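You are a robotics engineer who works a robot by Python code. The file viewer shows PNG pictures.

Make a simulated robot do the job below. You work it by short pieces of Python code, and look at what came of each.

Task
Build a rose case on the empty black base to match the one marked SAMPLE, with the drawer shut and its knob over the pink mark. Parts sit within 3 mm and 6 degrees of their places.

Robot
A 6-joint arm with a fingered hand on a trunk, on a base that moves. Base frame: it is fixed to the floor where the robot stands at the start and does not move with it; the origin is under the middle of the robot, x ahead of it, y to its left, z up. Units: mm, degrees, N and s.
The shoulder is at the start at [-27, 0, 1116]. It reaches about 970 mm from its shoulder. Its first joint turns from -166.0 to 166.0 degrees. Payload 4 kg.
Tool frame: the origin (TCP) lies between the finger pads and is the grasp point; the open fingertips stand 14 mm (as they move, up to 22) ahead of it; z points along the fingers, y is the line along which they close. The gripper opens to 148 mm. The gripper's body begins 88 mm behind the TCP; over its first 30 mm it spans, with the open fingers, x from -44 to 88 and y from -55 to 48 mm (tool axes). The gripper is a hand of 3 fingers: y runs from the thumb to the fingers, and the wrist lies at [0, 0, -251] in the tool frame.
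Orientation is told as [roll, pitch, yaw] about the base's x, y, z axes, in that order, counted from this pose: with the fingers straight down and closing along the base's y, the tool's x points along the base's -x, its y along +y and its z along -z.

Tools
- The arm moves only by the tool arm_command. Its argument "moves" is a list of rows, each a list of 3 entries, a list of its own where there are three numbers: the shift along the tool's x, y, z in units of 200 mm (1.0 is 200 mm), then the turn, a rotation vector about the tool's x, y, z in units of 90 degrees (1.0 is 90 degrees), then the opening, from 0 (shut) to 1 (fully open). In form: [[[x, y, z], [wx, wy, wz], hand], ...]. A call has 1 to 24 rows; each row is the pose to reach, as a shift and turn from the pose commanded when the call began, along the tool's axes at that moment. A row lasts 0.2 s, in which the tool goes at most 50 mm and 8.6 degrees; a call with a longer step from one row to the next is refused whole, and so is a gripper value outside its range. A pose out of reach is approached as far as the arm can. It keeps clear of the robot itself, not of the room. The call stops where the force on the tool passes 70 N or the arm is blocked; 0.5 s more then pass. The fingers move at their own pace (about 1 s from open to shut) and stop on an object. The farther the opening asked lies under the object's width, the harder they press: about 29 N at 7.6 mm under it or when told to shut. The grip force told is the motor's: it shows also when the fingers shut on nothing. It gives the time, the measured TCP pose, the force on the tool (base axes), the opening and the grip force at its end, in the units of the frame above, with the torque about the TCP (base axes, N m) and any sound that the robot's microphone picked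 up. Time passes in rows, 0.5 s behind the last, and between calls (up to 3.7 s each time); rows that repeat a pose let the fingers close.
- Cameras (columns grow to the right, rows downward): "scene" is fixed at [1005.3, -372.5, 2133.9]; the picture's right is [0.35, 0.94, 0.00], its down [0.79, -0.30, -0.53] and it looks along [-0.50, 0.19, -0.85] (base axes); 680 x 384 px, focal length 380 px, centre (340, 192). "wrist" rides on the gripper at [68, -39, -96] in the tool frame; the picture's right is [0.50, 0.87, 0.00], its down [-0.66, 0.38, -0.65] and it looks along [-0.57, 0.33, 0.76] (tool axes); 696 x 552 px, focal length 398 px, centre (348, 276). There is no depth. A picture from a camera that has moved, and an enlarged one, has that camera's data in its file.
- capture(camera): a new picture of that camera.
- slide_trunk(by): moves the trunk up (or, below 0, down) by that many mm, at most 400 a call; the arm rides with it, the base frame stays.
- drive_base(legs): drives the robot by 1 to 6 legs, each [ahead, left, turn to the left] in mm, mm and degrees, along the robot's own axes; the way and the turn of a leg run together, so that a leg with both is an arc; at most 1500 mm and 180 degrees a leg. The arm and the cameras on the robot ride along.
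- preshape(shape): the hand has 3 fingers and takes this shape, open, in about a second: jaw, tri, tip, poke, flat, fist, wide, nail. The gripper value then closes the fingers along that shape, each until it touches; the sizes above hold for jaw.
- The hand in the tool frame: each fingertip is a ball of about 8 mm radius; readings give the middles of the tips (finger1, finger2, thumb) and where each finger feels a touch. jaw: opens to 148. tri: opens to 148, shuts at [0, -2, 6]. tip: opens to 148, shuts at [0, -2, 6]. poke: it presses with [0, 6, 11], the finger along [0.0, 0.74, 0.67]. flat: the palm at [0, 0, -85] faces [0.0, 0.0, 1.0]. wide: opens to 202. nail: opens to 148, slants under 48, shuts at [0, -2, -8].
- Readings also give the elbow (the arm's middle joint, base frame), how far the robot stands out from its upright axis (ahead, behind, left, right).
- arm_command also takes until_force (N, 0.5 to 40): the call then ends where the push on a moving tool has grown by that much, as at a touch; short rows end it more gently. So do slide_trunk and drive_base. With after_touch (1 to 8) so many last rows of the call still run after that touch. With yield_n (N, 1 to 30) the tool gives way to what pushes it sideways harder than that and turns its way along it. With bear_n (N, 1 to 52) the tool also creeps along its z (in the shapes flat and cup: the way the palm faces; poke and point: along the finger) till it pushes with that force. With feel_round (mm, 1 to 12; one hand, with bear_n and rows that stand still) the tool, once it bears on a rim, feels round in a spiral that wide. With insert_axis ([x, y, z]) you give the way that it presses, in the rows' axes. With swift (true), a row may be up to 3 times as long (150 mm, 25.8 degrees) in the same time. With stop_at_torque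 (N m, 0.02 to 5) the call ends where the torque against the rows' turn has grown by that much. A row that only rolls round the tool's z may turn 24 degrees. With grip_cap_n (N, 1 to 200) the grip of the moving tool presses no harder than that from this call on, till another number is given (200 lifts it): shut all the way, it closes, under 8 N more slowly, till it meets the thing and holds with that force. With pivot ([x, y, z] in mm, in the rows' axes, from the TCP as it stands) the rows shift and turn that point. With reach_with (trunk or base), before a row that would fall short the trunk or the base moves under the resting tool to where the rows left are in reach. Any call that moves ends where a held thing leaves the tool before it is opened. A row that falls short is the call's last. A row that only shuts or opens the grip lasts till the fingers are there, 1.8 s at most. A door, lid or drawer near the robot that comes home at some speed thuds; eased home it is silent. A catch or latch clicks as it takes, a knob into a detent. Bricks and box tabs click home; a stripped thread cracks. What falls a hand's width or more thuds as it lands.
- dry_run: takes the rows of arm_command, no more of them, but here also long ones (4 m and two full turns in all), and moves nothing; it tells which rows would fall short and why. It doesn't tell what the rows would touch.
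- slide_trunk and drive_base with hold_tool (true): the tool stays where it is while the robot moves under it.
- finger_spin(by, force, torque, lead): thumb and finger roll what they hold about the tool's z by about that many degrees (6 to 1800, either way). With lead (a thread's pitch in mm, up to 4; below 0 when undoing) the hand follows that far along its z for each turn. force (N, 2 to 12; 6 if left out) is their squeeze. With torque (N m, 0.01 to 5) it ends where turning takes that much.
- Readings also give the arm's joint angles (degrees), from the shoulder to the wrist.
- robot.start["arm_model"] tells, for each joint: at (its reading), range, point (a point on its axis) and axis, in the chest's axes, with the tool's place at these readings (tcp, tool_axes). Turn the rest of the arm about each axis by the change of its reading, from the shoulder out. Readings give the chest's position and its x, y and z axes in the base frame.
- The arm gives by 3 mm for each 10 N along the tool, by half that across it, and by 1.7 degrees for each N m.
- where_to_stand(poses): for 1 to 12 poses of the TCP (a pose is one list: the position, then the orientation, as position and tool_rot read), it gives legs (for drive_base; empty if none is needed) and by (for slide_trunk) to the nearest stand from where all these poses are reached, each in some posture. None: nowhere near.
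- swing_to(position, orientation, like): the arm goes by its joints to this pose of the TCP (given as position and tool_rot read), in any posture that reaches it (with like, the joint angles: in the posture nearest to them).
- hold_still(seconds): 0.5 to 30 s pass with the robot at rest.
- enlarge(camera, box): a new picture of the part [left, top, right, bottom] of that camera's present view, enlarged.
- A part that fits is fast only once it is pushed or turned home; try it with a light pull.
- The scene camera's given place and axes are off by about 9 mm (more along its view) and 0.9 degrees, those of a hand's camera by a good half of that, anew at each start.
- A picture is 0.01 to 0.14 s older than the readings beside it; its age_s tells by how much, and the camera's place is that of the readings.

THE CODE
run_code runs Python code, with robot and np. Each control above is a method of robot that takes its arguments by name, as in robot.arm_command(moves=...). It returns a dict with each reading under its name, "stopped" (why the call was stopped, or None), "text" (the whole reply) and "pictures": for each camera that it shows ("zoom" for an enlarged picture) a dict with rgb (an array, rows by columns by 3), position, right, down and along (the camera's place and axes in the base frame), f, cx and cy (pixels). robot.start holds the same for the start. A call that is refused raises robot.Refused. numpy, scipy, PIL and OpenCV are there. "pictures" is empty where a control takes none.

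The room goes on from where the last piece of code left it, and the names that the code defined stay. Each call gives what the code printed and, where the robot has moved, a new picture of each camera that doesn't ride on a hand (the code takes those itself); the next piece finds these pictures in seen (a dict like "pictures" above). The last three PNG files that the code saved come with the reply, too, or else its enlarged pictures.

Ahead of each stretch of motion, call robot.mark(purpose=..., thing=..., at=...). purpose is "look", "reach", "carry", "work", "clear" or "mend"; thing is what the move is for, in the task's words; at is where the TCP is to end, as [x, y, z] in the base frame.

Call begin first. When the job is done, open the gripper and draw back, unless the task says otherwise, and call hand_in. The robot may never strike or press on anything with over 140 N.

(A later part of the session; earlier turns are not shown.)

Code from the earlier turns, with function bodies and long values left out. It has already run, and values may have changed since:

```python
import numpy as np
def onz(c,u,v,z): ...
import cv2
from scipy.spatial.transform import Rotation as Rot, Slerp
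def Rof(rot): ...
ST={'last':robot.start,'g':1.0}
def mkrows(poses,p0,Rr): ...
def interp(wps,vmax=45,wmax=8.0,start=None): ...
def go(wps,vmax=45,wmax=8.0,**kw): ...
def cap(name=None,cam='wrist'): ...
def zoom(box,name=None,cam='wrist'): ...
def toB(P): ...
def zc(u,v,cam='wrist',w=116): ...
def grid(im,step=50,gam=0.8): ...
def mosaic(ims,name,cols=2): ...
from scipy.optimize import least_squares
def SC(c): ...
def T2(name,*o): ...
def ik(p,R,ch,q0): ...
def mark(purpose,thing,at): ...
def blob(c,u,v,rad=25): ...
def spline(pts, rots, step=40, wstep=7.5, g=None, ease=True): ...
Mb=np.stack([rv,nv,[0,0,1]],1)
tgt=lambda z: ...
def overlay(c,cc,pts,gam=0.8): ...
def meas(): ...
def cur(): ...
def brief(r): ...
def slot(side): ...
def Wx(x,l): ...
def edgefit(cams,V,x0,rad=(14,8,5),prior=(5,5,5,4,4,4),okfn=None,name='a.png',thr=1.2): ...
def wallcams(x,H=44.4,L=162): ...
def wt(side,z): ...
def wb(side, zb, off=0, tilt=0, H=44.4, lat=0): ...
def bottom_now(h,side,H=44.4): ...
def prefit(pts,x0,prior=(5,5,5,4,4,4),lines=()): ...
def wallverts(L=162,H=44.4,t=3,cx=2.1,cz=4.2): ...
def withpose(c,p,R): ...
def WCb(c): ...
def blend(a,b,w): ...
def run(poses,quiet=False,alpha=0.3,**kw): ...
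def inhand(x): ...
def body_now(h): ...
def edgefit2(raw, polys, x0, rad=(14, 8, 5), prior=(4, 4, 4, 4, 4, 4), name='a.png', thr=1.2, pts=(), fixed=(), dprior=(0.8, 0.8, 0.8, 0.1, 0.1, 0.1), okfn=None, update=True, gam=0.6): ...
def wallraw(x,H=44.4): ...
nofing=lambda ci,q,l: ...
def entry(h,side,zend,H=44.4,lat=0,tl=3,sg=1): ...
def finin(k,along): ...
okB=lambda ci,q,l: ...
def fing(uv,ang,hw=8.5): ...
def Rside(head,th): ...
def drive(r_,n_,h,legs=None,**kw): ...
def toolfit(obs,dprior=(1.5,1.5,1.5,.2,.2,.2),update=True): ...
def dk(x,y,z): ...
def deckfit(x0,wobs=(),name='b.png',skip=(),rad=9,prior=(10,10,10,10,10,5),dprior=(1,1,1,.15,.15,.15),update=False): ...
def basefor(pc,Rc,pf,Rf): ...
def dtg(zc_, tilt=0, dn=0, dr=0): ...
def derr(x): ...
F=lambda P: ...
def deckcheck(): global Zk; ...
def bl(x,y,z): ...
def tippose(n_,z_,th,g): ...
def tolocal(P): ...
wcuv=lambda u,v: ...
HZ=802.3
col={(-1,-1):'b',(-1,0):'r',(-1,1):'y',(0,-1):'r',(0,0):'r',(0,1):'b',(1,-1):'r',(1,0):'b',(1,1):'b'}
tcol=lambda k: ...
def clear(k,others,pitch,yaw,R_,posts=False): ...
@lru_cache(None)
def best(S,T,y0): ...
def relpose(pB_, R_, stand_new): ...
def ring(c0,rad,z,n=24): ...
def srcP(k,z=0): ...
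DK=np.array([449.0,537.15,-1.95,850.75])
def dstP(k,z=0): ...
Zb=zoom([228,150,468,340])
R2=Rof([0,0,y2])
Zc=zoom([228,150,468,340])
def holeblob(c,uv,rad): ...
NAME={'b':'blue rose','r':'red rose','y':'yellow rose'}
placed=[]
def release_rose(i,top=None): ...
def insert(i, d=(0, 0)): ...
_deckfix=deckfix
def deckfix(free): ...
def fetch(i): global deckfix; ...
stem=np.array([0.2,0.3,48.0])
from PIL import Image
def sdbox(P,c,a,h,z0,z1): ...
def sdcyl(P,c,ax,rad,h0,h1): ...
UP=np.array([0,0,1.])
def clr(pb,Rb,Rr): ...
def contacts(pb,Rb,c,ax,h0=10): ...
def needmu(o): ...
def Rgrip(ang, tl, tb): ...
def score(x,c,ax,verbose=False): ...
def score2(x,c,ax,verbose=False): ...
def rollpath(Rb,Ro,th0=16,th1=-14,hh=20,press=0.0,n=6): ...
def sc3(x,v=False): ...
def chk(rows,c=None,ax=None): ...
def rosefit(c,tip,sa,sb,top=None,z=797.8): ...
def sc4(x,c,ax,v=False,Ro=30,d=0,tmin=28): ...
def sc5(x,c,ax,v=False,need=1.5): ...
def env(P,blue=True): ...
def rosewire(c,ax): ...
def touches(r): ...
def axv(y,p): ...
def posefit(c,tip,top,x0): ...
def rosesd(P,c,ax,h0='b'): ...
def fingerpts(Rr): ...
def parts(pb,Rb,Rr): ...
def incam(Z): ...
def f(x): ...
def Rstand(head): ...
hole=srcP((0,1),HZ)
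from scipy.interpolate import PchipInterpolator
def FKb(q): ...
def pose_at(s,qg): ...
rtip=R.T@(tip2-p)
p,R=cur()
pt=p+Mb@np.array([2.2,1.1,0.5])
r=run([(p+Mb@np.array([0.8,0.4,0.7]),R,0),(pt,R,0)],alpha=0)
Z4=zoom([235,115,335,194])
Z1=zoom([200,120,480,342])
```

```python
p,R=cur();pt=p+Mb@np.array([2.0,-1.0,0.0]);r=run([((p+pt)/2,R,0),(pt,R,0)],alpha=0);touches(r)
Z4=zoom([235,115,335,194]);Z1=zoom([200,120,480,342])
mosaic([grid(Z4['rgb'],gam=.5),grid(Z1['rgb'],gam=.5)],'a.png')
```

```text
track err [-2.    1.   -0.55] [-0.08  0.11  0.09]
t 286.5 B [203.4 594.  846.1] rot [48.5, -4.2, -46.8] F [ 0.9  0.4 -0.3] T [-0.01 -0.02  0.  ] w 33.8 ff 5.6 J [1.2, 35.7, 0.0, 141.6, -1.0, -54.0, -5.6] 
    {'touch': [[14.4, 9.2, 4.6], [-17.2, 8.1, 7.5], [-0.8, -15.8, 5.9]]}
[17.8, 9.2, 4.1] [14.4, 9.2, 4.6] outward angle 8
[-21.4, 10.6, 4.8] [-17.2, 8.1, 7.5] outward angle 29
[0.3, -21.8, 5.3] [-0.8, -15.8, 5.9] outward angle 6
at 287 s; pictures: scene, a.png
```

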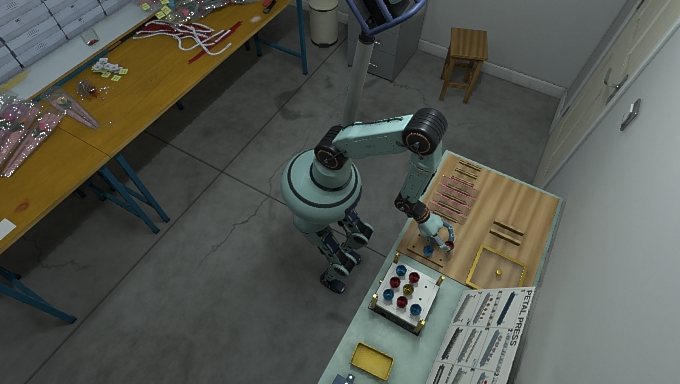

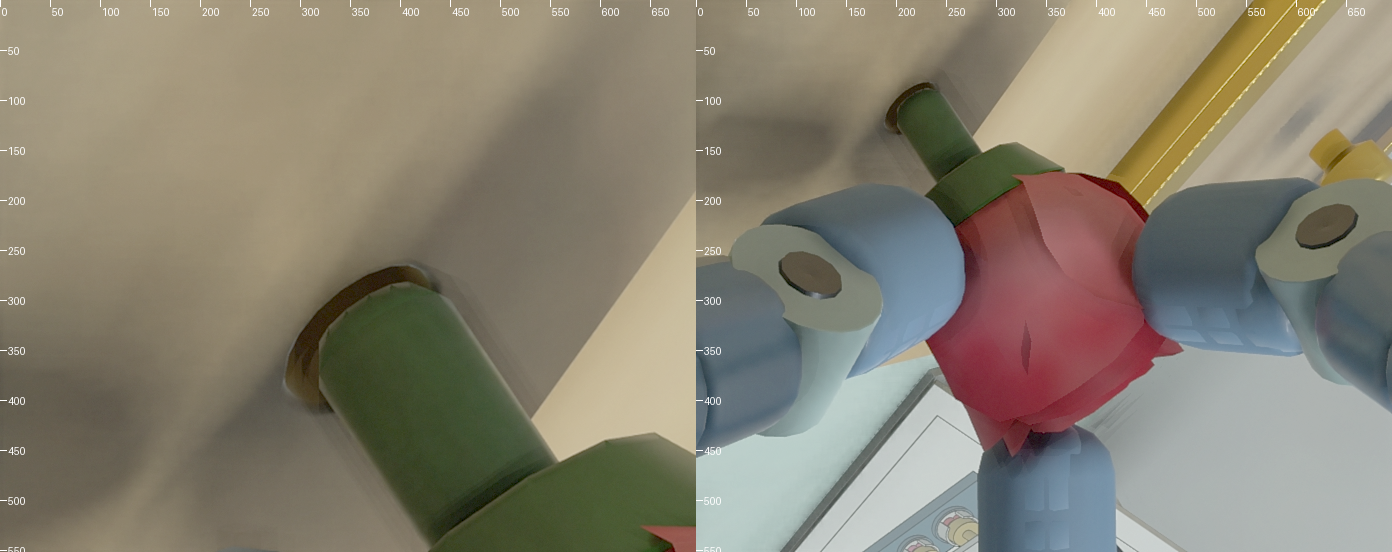

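```python
p,R=cur();r=run([(p+Mb@np.array([.6,-.35,-.3]),R,0),(p+Mb@np.array([.6,-.35,-1.2]),R,0),(p+Mb@np.array([.6,-.35,-2.2]),R,0)],alpha=0,until_force=1.4);touches(r)
Z4=zoom([235,115,335,194]);Z1=zoom([200,120,480,342])
mosaic([grid(Z4['rgb'],gam=.5),grid(Z1['rgb'],gam=.5)],'a.png')
```

```text
track err [-1.51  0.49  0.84] [-0.07  0.13  0.09]
t 287.6 B [203.9 593.8 846.6] rot [48.5, -4.2, -46.8] F [ 0.5  0.3 -1.1] T [ 0.   -0.04 -0.03] w 34.2 ff 5.8 J [1.3, 36.1, 0.0, 141.6, -1.1, -54.4, -5.6] 
    {'touch': [[13.3, 8.8, 5.1], [-16.5, 8.8, 6.9], [-1.3, -15.4, 6.2]]}
[18.1, 10.9, 4.4] [13.3, 8.8, 5.1] outward angle 8
[-21.4, 10.6, 4.8] [-16.5, 8.8, 6.9] outward angle 22
[0.3, -21.8, 5.3] [-1.3, -15.4, 6.2] outward angle 8
at 288 s; pictures: scene, a.png
```

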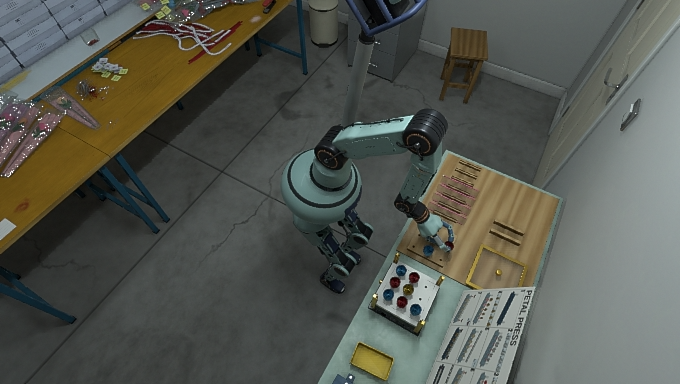

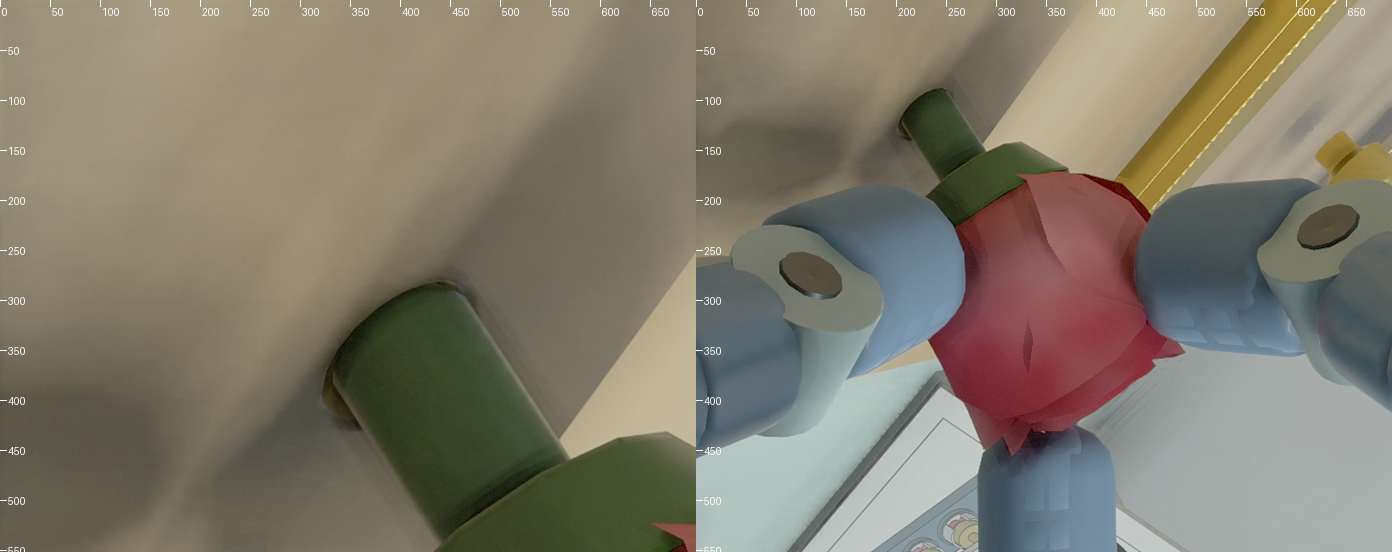

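```python
p,R=cur();r=go([(p+Mb@np.array([0,0,-9.5]),R,0,2.4)],until_force=2.0,alpha=0);touches(r)
Z4=zoom([235,115,335,194]);Z1=zoom([200,120,480,342])
mosaic([grid(Z4['rgb'],gam=.5),grid(Z1['rgb'],gam=.5)],'a.png')
```

```text
t 289.3 B [205.1 593.1 835.8] rot [48.5, -4.2, -46.8] F [1.1 0.2 0.6] T [-0.01 -0.02 -0.02] w 34.6 ff 6.4 J [1.4, 37.8, 0.0, 141.1, -1.1, -55.6, -5.7] STOP stopped in row 4: the force on the tool changed by as much as was asked; the commanded pose now lies on the row's line, as far along as the tool got
    {'touch': [[15.2, 10.6, 4.8], [-15.9, 9.2, 7.9], [-1.5, -16.9, 5.9]]}
[19.6, 11.3, 3.8] [15.2, 10.6, 4.8] outward angle 13
[-19.2, 11.0, 3.6] [-15.9, 9.2, 7.9] outward angle 49
[0.0, -22.5, 4.3] [-1.5, -16.9, 5.9] outward angle 15
at 289 s; pictures: scene, a.png
```

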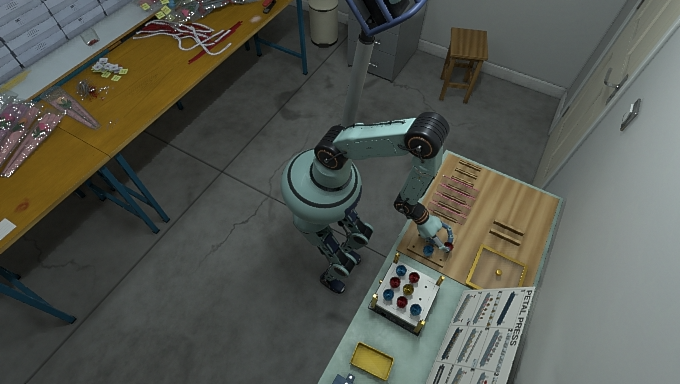

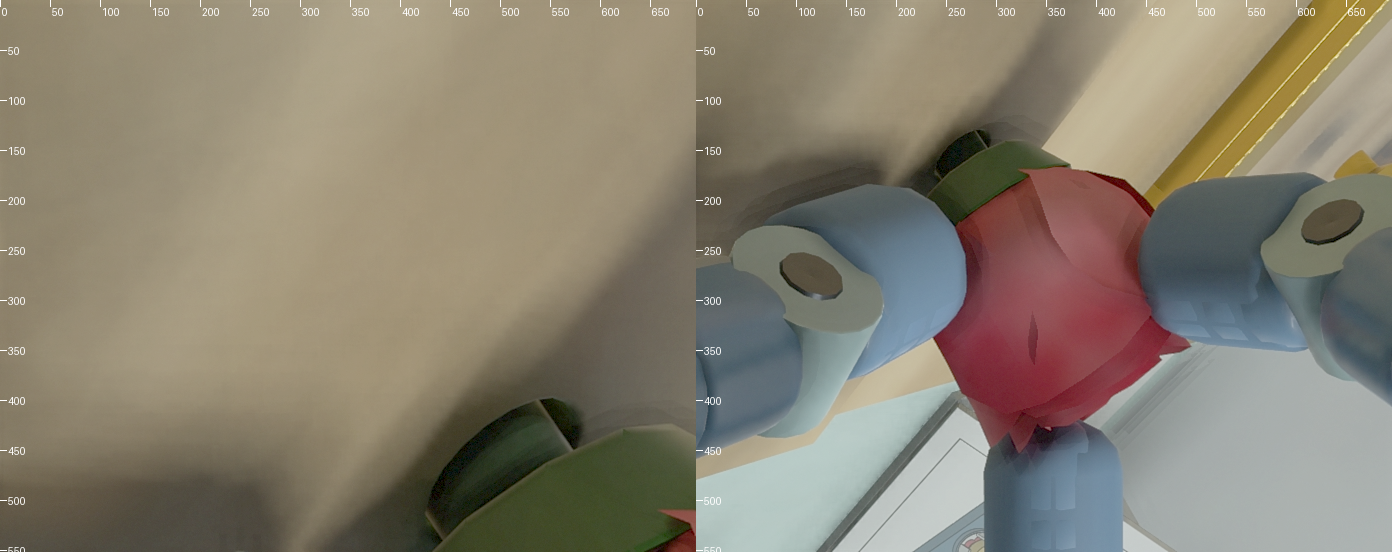

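```python
ST['cmd']=blend(meas(),(np.array(r['position']),Rof(r['tool_rot'])),.5);p,R=cur()
ch=(np.array(r['chest position']),np.array(r['chest axes']).T)
R1=Rof([0,0,-6.5]);pg=srcP((0,1),828.5)-R1@np.array([0.4,1.0,0]);pe=pg+[0,0,30]
qa,_=ik(p,R,ch,r['joint angles']);qb,e=ik(pe,R1,ch,[0,25,0,115,0,30,-45]);print(qa.round(0),qb.round(0),e)
Ps=toB(p);Pe=toB(pe);PP=PchipInterpolator([0,.15,.5,1],np.array([Ps+[0,-1.5,5],Ps+[0,-5,17],(Ps+Pe)/2+[0,-2,16],Pe]))
def pose2(s,qg):
    j5=qa[4]+(qb[4]-qa[4])*s;k=np.clip((s-.15)/.85,0,1);j7=qa[6]+(qb[6]-qa[6])*k*k*(3-2*k)
    zt=np.degrees(np.arctan2((Mb.T@R)[1,2],-(Mb.T@R)[2,2]));want=zt*(1-s)
    def f(x):
        q=np.array([x[0],x[1],0,x[2],j5,x[3],j7]);pp,RR=FKb(q);z=(Mb.T@RR)[:,2]
        return np.r_[toB(pp)-PP(s),3*(np.degrees(np.arctan2(z[1],-z[2]))-want)]
    x=least_squares(f,qg[[0,1,3,5]]).x;q=np.array([x[0],x[1],0,x[2],j5,x[3],j7]);return q,FKb(q)
wts=np.r_[.4,.8,1,1,1,.9,.85,.85,.85,.9,.9,.5];S_=np.cumsum(wts)/wts.sum();rows=[(p+Mb@np.array([0,-.3,.8]),R,.24),(p+Mb@np.array([0,-.8,2.5]),R,.28),(p+Mb@np.array([0,-1.5,5]),R,.31)];qg=qa
for s_ in S_:
    qg,(pp,RR)=pose2(min(s_,1),qg);rows.append((pp,RR,0.33))
rows[-1]=(pe,R1,.32)
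st=[round(np.degrees(Rot.from_matrix(a[1].T@b[1]).magnitude()),1) for a,b in zip([(p,R)]+rows,rows)];print(max(st));o=chk(rows,toB(hole),UP)
d_=robot.dry_run(moves=mkrows(rows,p,R))['text'];print(d_)
assert max(st)<8.5 and 'every row' in d_ and min(k[1] for k in o[3:])>2
mark('mend','red rose',pg);r=run(rows)
w1=cap();c1=WCb(w1);Za=zoom([228,110,468,300]);P=ring(srcP((0,1)),19,834)+[srcP((0,1),835)]
mosaic([overlay(w1,c1,[srcP(k,HZ) for k in col],.7),overlay(Za,WCb(Za),P,.6)],'a.png')
```

```text
[  2.  38.   0. 141.  -1. -56.  -6.] [  1.  32.   0. 107.   0.  33. -45.] 2.3218303585140364e-11
7.3
[(3.2, -2.3), (2.7, 1.2), (3.5, 4.6), (7.3, 7.9), (15.6, 11.5), (16.7, 13.2), (15.4, 13.0), (14.9, 13.0), (15.0, 13.7), (15.7, 14.7), (16.8, 15.6), (18.3, 16.3), (19.8, 15.9), (20.5, 15.0), (21.2, 13.8)]
every row is in reach
fingertips at the last pose, as now bent (base frame): [[573.0, 247.0, 854.0], [612.0, 243.0, 854.0], [588.0, 212.0, 854.0]]
  track err [ 0.24  0.08 -0.51] [-0.19  0.17 -0.1 ]
t 292.6 B [201.9 602.5 858.8] rot [-0.1, 0.3, -6.6] F [-0.2 -0.1  0.3] T [-0.03  0.03 -0.02] w 47.5 ff 0.0 J [0.6, 32.0, 0.0, 107.1, 0.4, 33.0, -44.8]
at 293 s; pictures: scene, a.png
```

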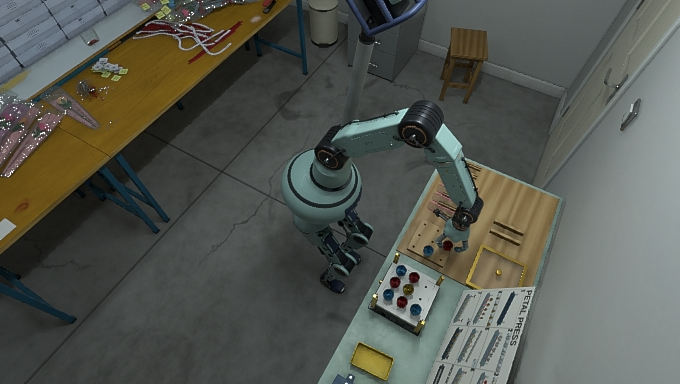

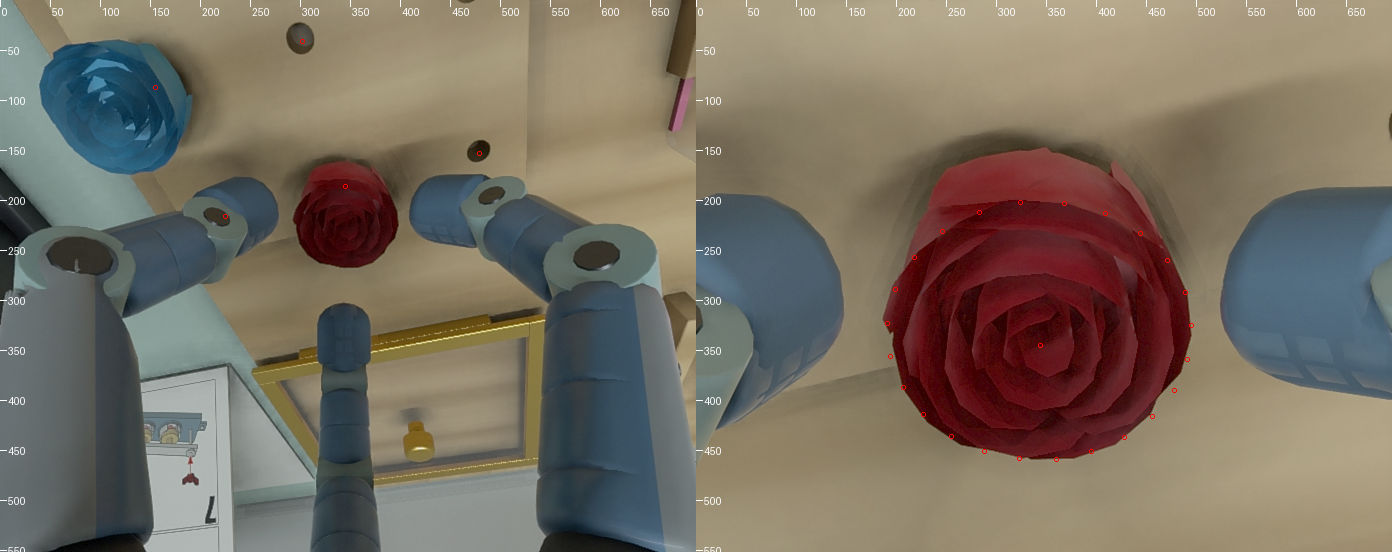

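```python
for k in[(0,1),(-1,1)]:
    print(k,[(yw,[round(clr(toB(dstP(k,877)),Mb.T@Rof([0,0,yw]),[R_]*3),1) for R_ in(24.5,28)]) for yw in(-36.5,-21.5,-6.5,8.5,23.5)])
def grab(s_,pg,R1):
    global Za,Zb,Zb2,stem
    r=go([(pg,R1,0.32)],vmax=12,quiet=True)
    Za=zoom([228,150,468,340]);Ia=overlay(Za,WCb(Za),ring(srcP(s_),19,834)+[srcP(s_,835)],.6)
    r=run([(pg,R1,g) for g in(.24,.15,0,0,0,0)],grip_cap_n=11);touches(r);Zb=zoom([228,150,468,340])
    assert 26<r['grip_width']<38
    p,R=cur();stem=R.T@(srcP(s_,HZ-12)-p);mark('carry',NAME[rose_col],dstP(tgt,DK[3]-12)-R@stem)
    r=run([(p+[0,0,z],R,0) for z in(2.5,6,10,15,21)]);touches(r);Zb2=zoom([228,150,468,340])
    a=cv2.cvtColor(Zb['rgb'],cv2.COLOR_RGB2GRAY)[250:470,230:470];b=cv2.cvtColor(Zb2['rgb'],cv2.COLOR_RGB2GRAY)[200:520,180:520]
    m=cv2.matchTemplate(b,a,cv2.TM_CCOEFF_NORMED);sh=np.array(cv2.minMaxLoc(m)[3])-50;print('shift px',sh,round(m.max(),2),'stem',stem)
    mosaic([Ia,grid(Zb['rgb'],gam=.6),grid(Zb2['rgb'],gam=.6)],'a.png',3);return r,sh
rose_col='r';tgt=(0,1);pg=pg+Mb@np.array([-.4,-.3,0])
r,sh=grab((0,1),pg,R1)
```

```text
(0, 1) [(-36.5, [np.float64(-9.8), np.float64(-10.5)]), (-21.5, [np.float64(-2.1), np.float64(-2.6)]), (-6.5, [np.float64(3.2), np.float64(0.4)]), (8.5, [np.float64(-2.7), np.float64(-3.3)]), (23.5, [np.float64(-9.8), np.float64(-10.9)])]
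(-1, 1) [(-36.5, [np.float64(-9.8), np.float64(-10.5)]), (-21.5, [np.float64(-2.1), np.float64(-2.6)]), (-6.5, [np.float64(3.2), np.float64(0.4)]), (8.5, [np.float64(6.2), np.float64(3.7)]), (23.5, [np.float64(5.7), np.float64(5.7)])]
  track err [ 0.14 -0.28 -0.05] [ 0.04  0.22 -0.21]
t 295.4 B [200.6 601.4 827.9] rot [0.2, 0.1, -6.7] F [ 0.6 -0.4  0. ] T [-0.01 -0.02  0.  ] w 31.2 ff 11.0 J [0.5, 35.6, 0.0, 106.9, 0.4, 29.4, -44.6] 
    {'touch': [[15.5, 10.6, 4.7], [-15.9, 9.4, 4.7], [1.4, -15.8, 5.8]]}
[21.1, 11.4, 5.1] [15.5, 10.6, 4.7] outward angle -4
[-21.2, 11.7, 5.1] [-15.9, 9.4, 4.7] outward angle -4
[0.0, -20.9, 6.8] [1.4, -15.8, 5.8] outward angle -11
  track err [-0.8   1.2   0.01] [ 0.04  0.12 -0.09]
t 296.9 B [199.7 603.  849.7] rot [0.2, 0.1, -6.7] F [ 0.   0.  -0.1] T [-0.01  0.01  0.  ] w 31.2 ff 11.5 J [0.5, 32.9, 0.0, 107.2, 0.4, 31.7, -44.6] 
    {'touch': [[15.9, 9.5, 4.5], [-16.4, 8.9, 4.5], [0.5, -16.0, 6.9]]}
[21.1, 11.4, 5.1] [15.9, 9.5, 4.5] outward angle -6
[-21.2, 11.7, 5.1] [-16.4, 8.9, 4.5] outward angle -6
[0.0, -20.9, 6.8] [0.5, -16.0, 6.9] outward angle 1
shift px [0 0] 0.97 stem [-0.15  1.   38.19]
at 297 s; pictures: scene
```

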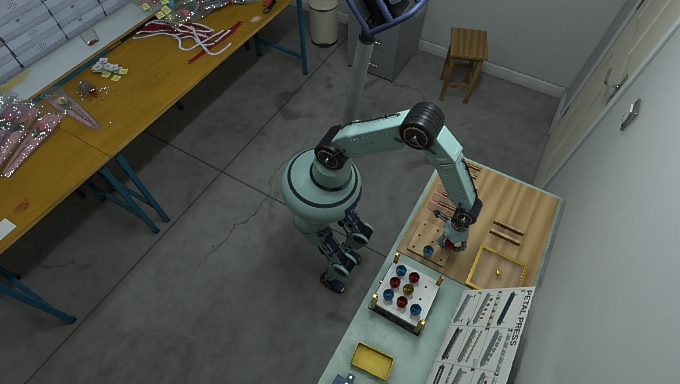

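```python
def carry(t_,y2):
    global R2,Zc
    R2=Rof([0,0,y2]);p,R=cur();ph=dstP(t_,DK[3]+30)-R2@stem
    d=(ph-p)*[1,1,0];d/=np.linalg.norm(d);p0=p*[1,1,0];h0=ph*[1,1,0]
    rows=spline([p,p+d*10+[0,0,50],p0+d*70+[0,0,955],h0-d*45+[0,0,962],ph+[0,0,20],ph],[R,R,R2,R2,R2,R2],34,7,[0]*6)
    print('clear',min(clr(toB(a),Mb.T@b,[24.5]*3) for a,b,_ in rows).round(1),'rose',min(min(env(toB(a+b@stem)+[0,0,h])-rr for h,rr in[(0,4),(15,11),(30,19)]) for a,b,_ in rows[1:]).round(1))
    r=run(rows);touches(r)
    if r['stopped']: return r
    Zc=zoom([228,150,468,340]);a=ST['cmd'];n=_deckfix([k for k in col if k not in placed]);ST['cmd']=blend(a,ST['cmd'],0.7);Zs=zoom([288,160,404,252])
    a=cv2.cvtColor(Zb['rgb'],cv2.COLOR_RGB2GRAY)[250:470,230:470];b=cv2.cvtColor(Zc['rgb'],cv2.COLOR_RGB2GRAY)[200:520,180:520]
    m=cv2.matchTemplate(b,a,cv2.TM_CCOEFF_NORMED);print('shift px',np.array(cv2.minMaxLoc(m)[3])-50,round(m.max(),2))
    Pd=[dstP(k,DK[3]) for k in col];p,R=cur();e=np.array([.866,-.5,0])*3.4;w1=cap()
    mosaic([grid(Zb['rgb'],gam=.6),overlay(Zc,WCb(Zc),Pd,.6),overlay(Zs,WCb(Zs),Pd+[p+R@(stem+e),p+R@(stem+np.array([.5,.866,0])*3.4),p+R@(stem-np.array([.5,.866,0])*3.4)],.6),overlay(w1,WCb(w1),Pd,.7)],'a.png');return r
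r=carry((0,1),-6.5)
```

```text
clear 23.5 rose 20.1
  track err [-1.46  0.16  0.14] [-0.24 -0.02 -0.1 ]
t 300.0 B [449.8 585.8 918.5] rot [-0.2, 0.2, -6.6] F [-0.  -0.6  0.2] T [ 0.02 -0.02  0.  ] w 31.2 ff 11.0 J [28.7, 31.8, 0.0, 95.4, 5.2, 46.1, -75.9] 
    {'touch': [[15.8, 9.6, 5.5], [-16.7, 9.6, 4.9], [0.1, -16.1, 5.5]]}
[21.1, 11.4, 5.1] [15.8, 9.6, 5.5] outward angle 4
[-20.5, 12.5, 4.5] [-16.7, 9.6, 4.9] outward angle 5
[0.0, -20.9, 6.8] [0.1, -16.1, 5.5] outward angle -15
holes used 2
toolfit [-1.21  0.11  1.23  0.    0.08 -0.09] res [ 1.3  1.1 -1.2 -1. ] [449.62 586.37 920.21]
shift px [ 0 -1] 0.92
at 300 s; pictures: scene, a.png
```

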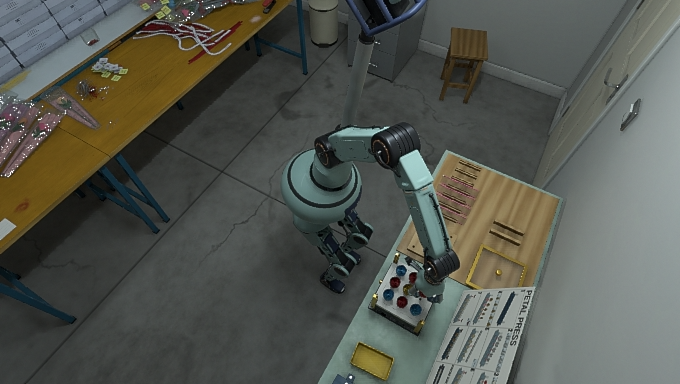

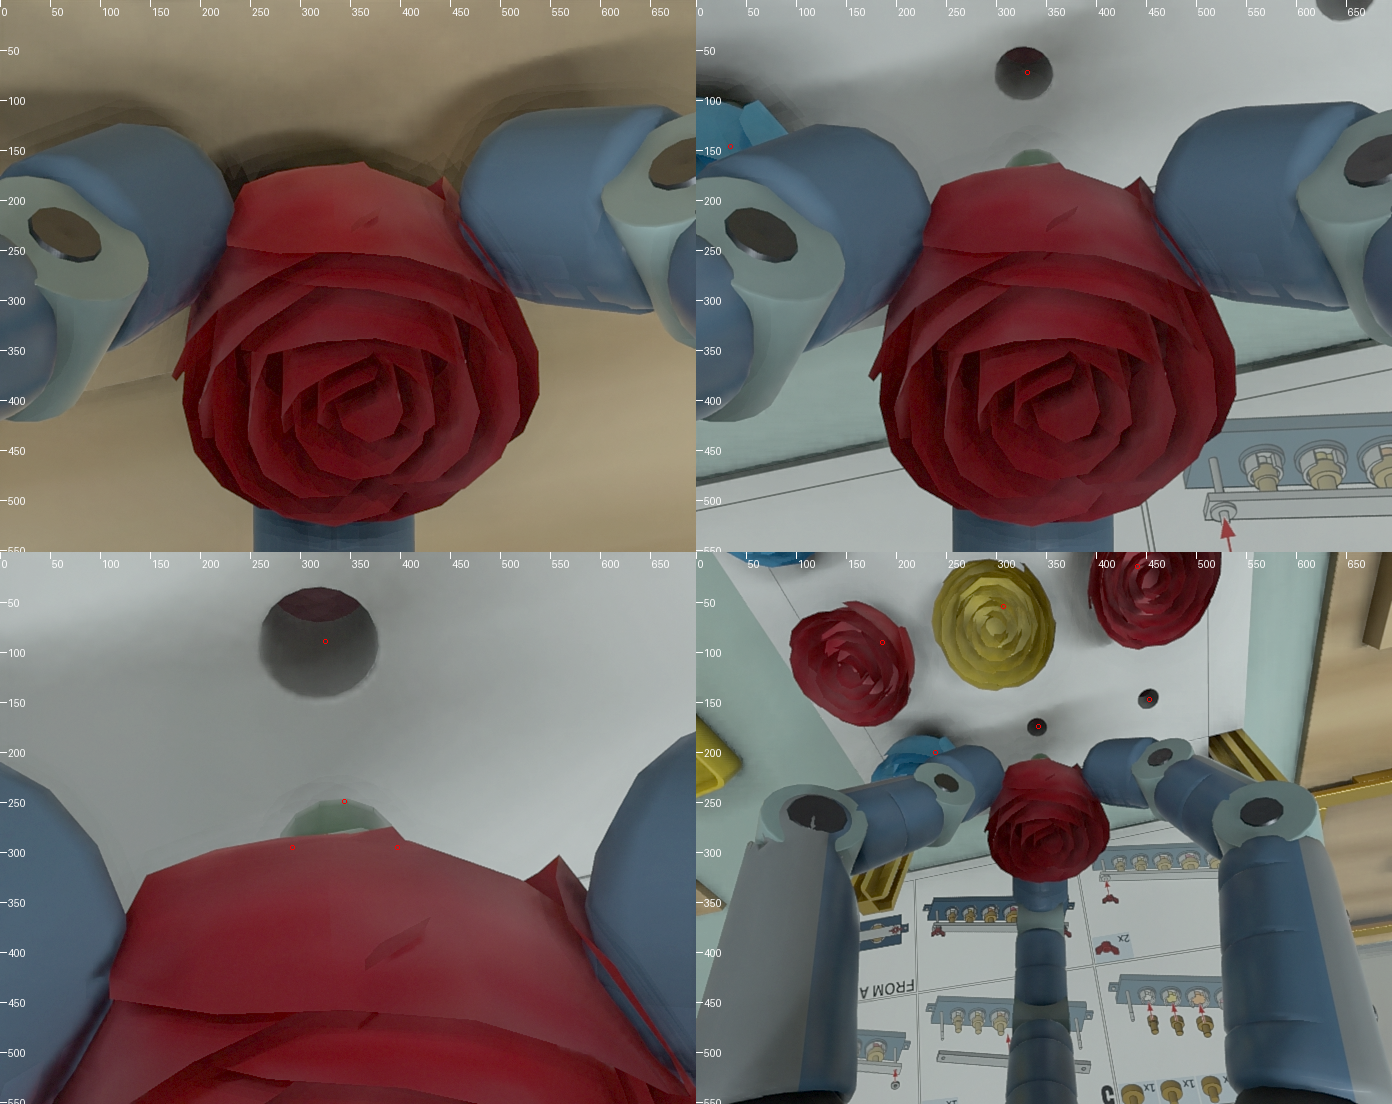

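```python
ok=insert(7,(0,0.1));print(ok)
if ok:
    r=release_rose(7);w1=cap();Sz=zoom([365,250,450,335],None,'scene')
    overlay(w1,WCb(w1),[dstP(k,DK[3]+33) for k in placed],.7).save('a.png');overlay(Sz,SC(Sz),[dstP(k,DK[3]+33) for k in placed],.7).save('b.png')
```

```text
track err [ 1.25 -0.27  0.81] [ 0.01 -0.16  0.22]
t 302.1 B [453.5 585.6 874.9] rot [-0.1, -0.1, -6.2] F [0.4 0.3 2.6] T [-0.01  0.02  0.  ] w 30.7 ff 10.9 J [28.5, 36.2, 0.0, 96.0, 5.5, 40.8, -76.6] 
    {'touch': [[16.1, 11.1, 5.3], [-15.7, 9.9, 5.6], [1.2, -17.2, 5.8]]}
above seat -2.8
shift in hand px [1 4] 0.95
True
at 304 s; pictures: scene, a.png, b.png
```

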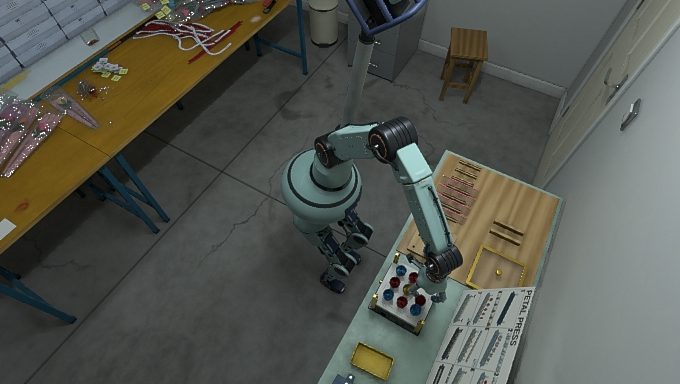

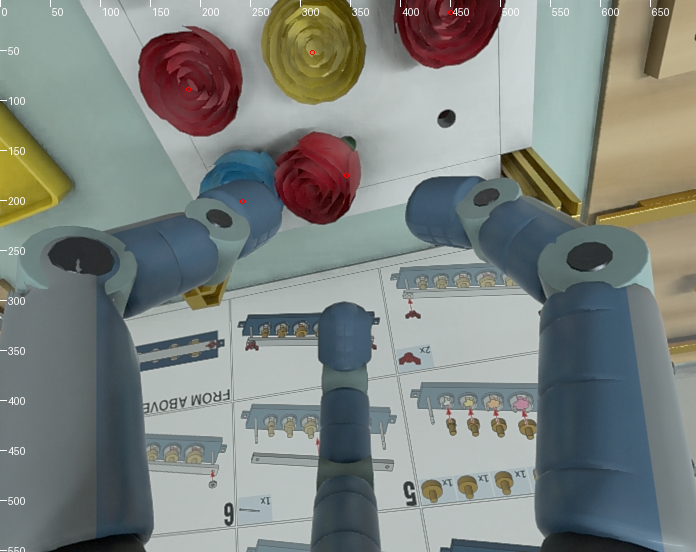

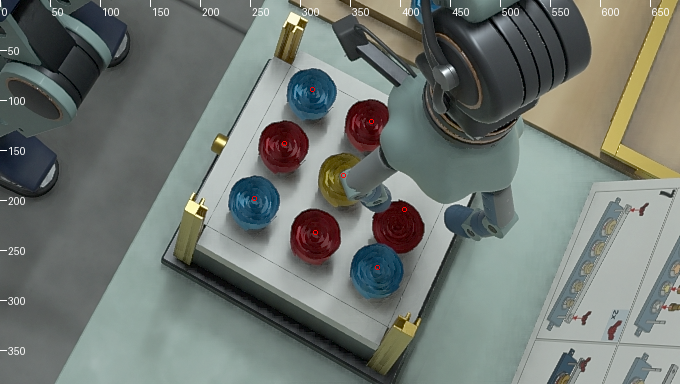

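```python
Z5=zoom([255,105,395,216]);z5=WCb(Z5);Sz=zoom([400,292,436,312],None,'scene');sz=SC(Sz)
hole=dstP((0,1),DK[3]);Hl=ring(hole,4.6,DK[3],12)
mosaic([overlay(Z5,z5,Hl,.6),grid(Z5['rgb'],gam=.5)],'a.png');overlay(Sz,sz,Hl+[dstP((1,1),DK[3]+33),dstP((0,1),DK[3]+33)],.6).resize((1360,768),Image.BICUBIC).save('b.png')
print(r['text']);print(toB(z5['position']))
```

```text
t: 304.4
position: [741.0, 29.7, 949.6]
tool_rot: [-0.1, -0.2, -6.2]
wrist_force: [0.1, 0.2, 0.2]
torque: [0.0, 0.01, -0.01]
grip_width: 46.5
finger_force: 0.1
shape: jaw
fingertips: [[26.5, 16.2, 5.8], [-26.7, 16.2, 6.4], [-0.2, -31.7, 5.7]]
joint angles: [29.1, 29.3, 0.0, 94.1, 4.8, 49.6, -76.1]
elbow: [454.8, -13.2, 1396.9]
joints allow a turn about the tool's z of: [250.0, -90.0]
trunk travel left (down, up): [-267.0, 50.0]
robot x, y, heading: [231.2, -55.5, 39.8]
stands out: [518.0, 283.0, 331.0, 313.0]
chest position: [188.4, -92.3, 1120.2]
chest axes: [[0.7629, 0.631, -0.1406], [-0.6373, 0.7706, 0.0], [0.1084, 0.0896, 0.9901]]
stops so far: 1
[ 429.44  511.01 1047.43]
at 304 s; pictures: a.png, b.png
```

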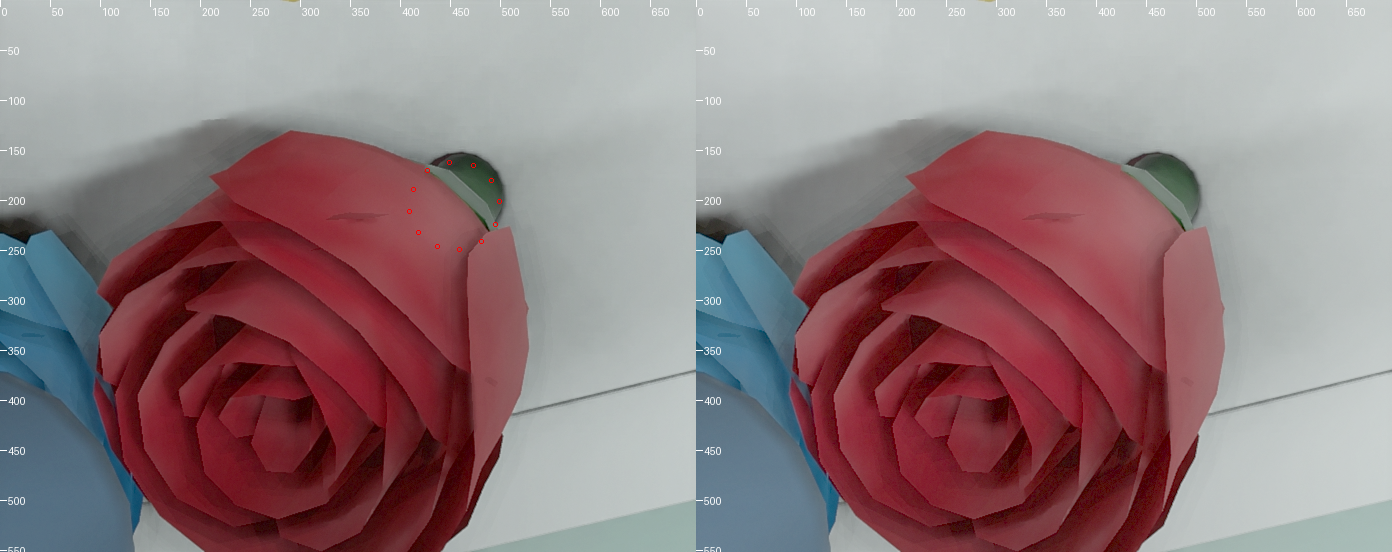

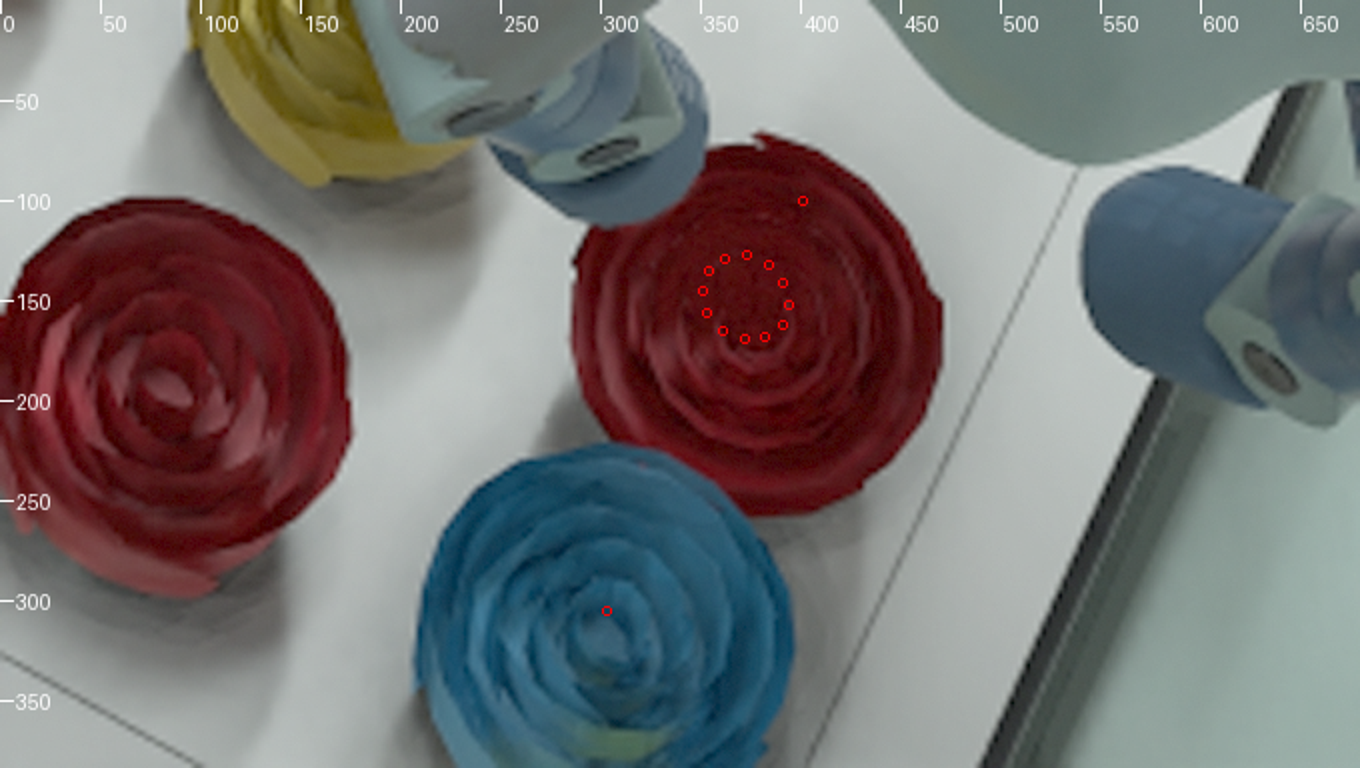

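```python
Xr=T2('red top',(z5,280,422),(sz,374,160));print('hole',toB(hole))
d=Xr-hole;print('lean',np.degrees(np.arctan2(np.hypot(*d[:2]),d[2])),toB(d),np.linalg.norm(d))
w1=cap();c1=WCb(w1);Sz2=zoom([384,264,440,316],None,'scene');sz2=SC(Sz2)
Zy=zoom([130,0,380,198]);zy=WCb(Zy)
mosaic([overlay(Zy,zy,[dstP(k,DK[3]+33) for k in placed],.6)],'a.png',1);overlay(Sz2,sz2,[dstP(k,DK[3]+33) for k in placed],.6).resize((1360,768),Image.BICUBIC).save('b.png')
print('blue(1,1) top',toB(onz(sz,302,324,DK[3]+33)),toB(dstP((1,1))),'red(1,0) top',toB(onz(sz,83,193,DK[3]+33)),toB(dstP((1,0))))
```

```text
red top [467.03 586.58 888.62] [0.1, 0.1]
hole [450.7  587.03 850.75]
lean 23.33129804183022 [16.33 -0.46 37.87] 41.247131536244694
blue(1,1) top [504.22 586.42 883.75] [500.58 585.34   0.  ] red(1,0) top [500.85 535.9  883.75] [498.88 535.45   0.  ]
at 304 s; pictures: a.png, b.png
```

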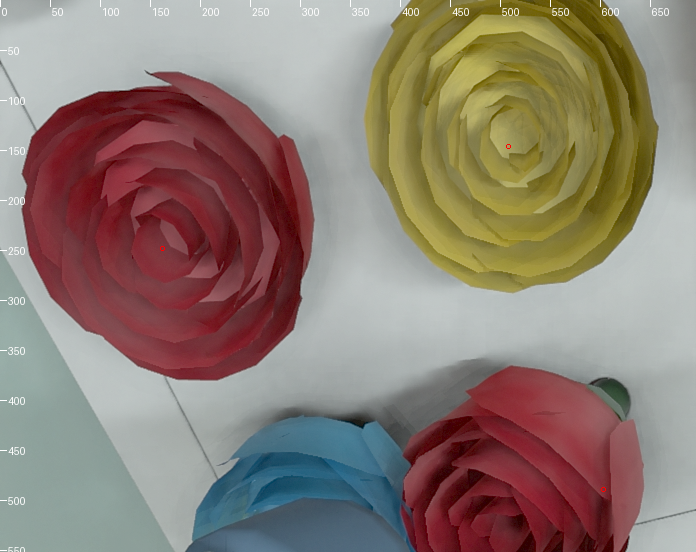

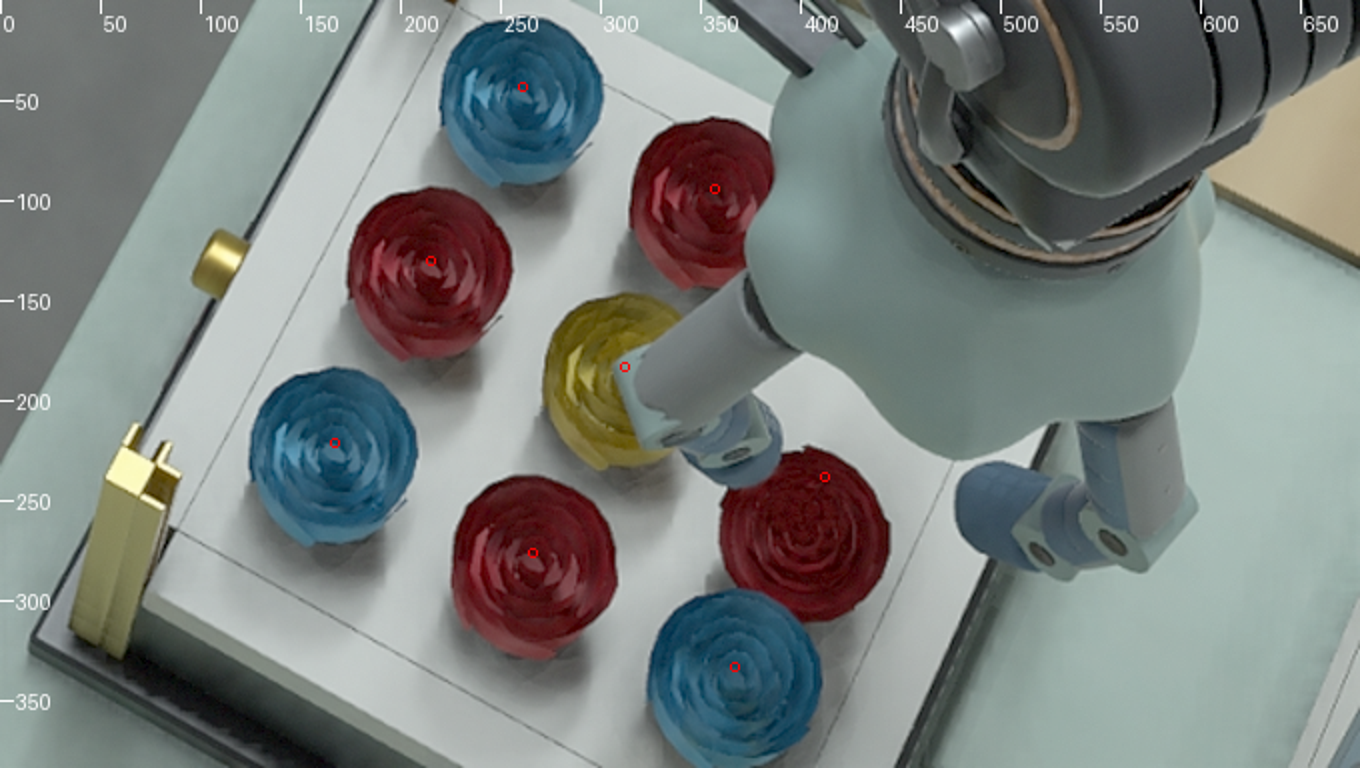

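```python
Zq=zc(447,118);uvq=blob(Zq,348,276,70);print(uvq)
toolfit([(Zq,dstP((-1,1),DK[3]),np.array(uvq)),(Z5,hole,np.array([461.,196.]))],dprior=(1.5,1.5,.6,.1,.1,.1))
placed.remove((0,1));axl=toB(d)/np.linalg.norm(d);cl_=toB(hole)+10*axl
R2=Rof([0,0,-6.5]);gO=(32.3-8)/74;pc=hole+Mb@np.array([6,-1,39.5]);p,R=cur()
rows=interp([(pc+[0,0,26],R2,gO,18),(pc,R2,gO,6.5)]);o=chk(rows,cl_,axl)
assert min(k[1] for k in o)>.5
mark('mend','red rose',hole+[0,0,36]);r=run(rows[:2],quiet=True);r=run(rows[2:],until_force=2);touches(r)
Z5=zoom([228,150,468,340]);z5=WCb(Z5);Sz=zoom([400,292,436,312],None,'scene');sz=SC(Sz)
mosaic([overlay(Z5,z5,Hl+rosewire(cl_,axl),.6)],'a.png',1);overlay(Sz,sz,Hl,.6).save('b.png')
```

```text
(np.float64(345.44078621645707), np.float64(280.35503515199525))
toolfit [ 0.78  0.81  0.53  0.01  0.02 -0.05] res [ 1.2  0.9 -1.5 -0.8] [452.94 587.62 949.94]
[(34.4, 28.7), (18.5, 14.8), (13.0, 10.0), (8.2, 5.4), (5.0, 2.6), (0.6, 2.9)]
  track err [-1.32 -0.18 -0.35] [-0.08 -0.24  0.33]
t 306.6 B [455.7 585.6 890.2] rot [-0.2, -0.1, -6.2] F [ 0.6 -0.5 -0.1] T [ 0.03  0.02 -0.02] w 48.5 ff 0.0 J [29.0, 34.8, 0.0, 95.8, 5.4, 42.5, -76.9] 
no touch
at 307 s; pictures: scene, a.png, b.png
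```

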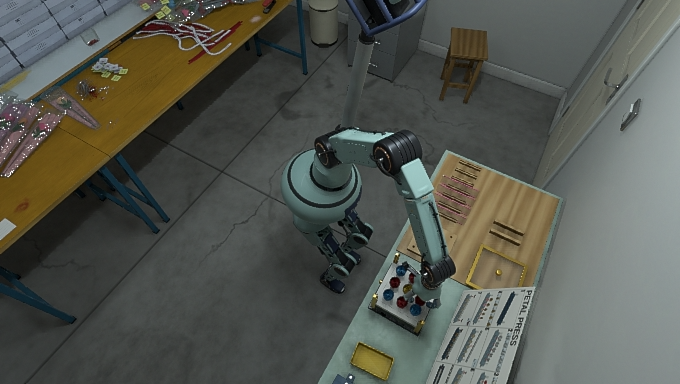

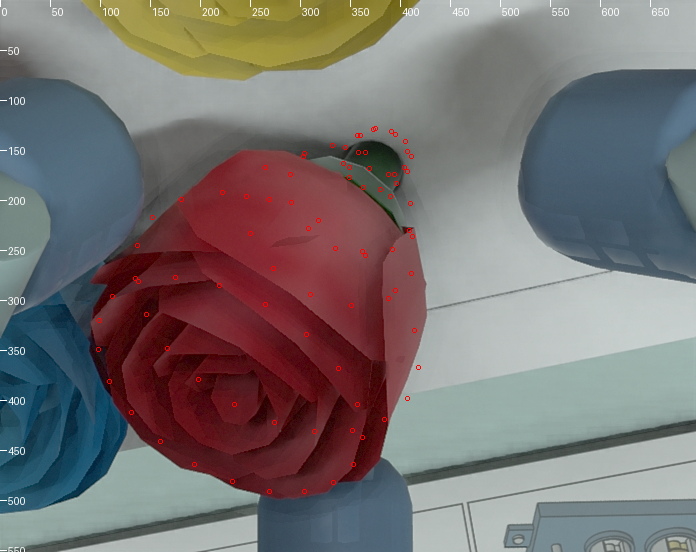

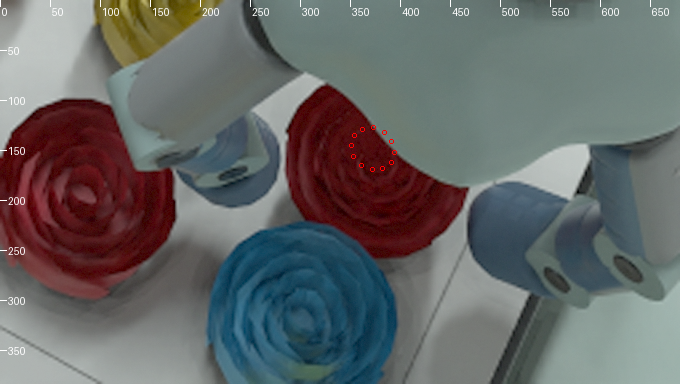

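```python
toolfit([(Z5,hole,np.array([373.,169.]))],dprior=(1.5,1.5,.5,.1,.1,.1))
p,R=cur();pe=hole+[0,0,36.5]-R2@np.array([0,.5,0]);g0=ST['g'];g1=0.238
rows=[(p+(pe-p)*s_,R2,g0+(g1-g0)*k) for s_,k in[(.05,.3),(.2,.55),(.4,.75),(.6,.9),(.8,1),(1,1),(1,1)]]
r=run(rows,grip_cap_n=3,until_force=4);touches(r);print(r['fingertips'])
Z5=zoom([228,150,468,340]);z5=WCb(Z5);Sz=zoom([400,292,436,312],None,'scene');sz=SC(Sz)
mosaic([overlay(Z5,z5,Hl+rosewire(toB(hole),UP),.6)],'a.png',1);overlay(Sz,sz,Hl+[hole+[0,0,31]],.6).save('b.png')
```

```text
toolfit [-0.89 -1.11 -0.08 -0.    0.    0.  ] res [ 0.1 -0.2] [455.41 584.88 890.06]
  track err [-0.03  1.09  0.74] [ 0.35 -0.05 -0.27]
t 308.6 B [450.9 587.9 887.1] rot [0.2, -0.3, -6.8] F [0.5 0.6 2.1] T [ 0.03 -0.01  0.01] w 40.6 ff 3.2 J [28.7, 34.8, 0.0, 96.0, 6.0, 41.9, -76.5] 
    {'touch': [None, [-18.8, 8.5, 5.8], [-2.4, -21.9, 4.7]]}
[-21.9, 13.9, 5.4] [-18.8, 8.5, 5.8] outward angle 4
[-0.5, -29.5, 5.3] [-2.4, -21.9, 4.7] outward angle -4
[[20.0, 10.7, 5.4], [-21.9, 13.9, 5.4], [-0.5, -29.5, 5.3]]
at 309 s; pictures: scene, a.png, b.png
```

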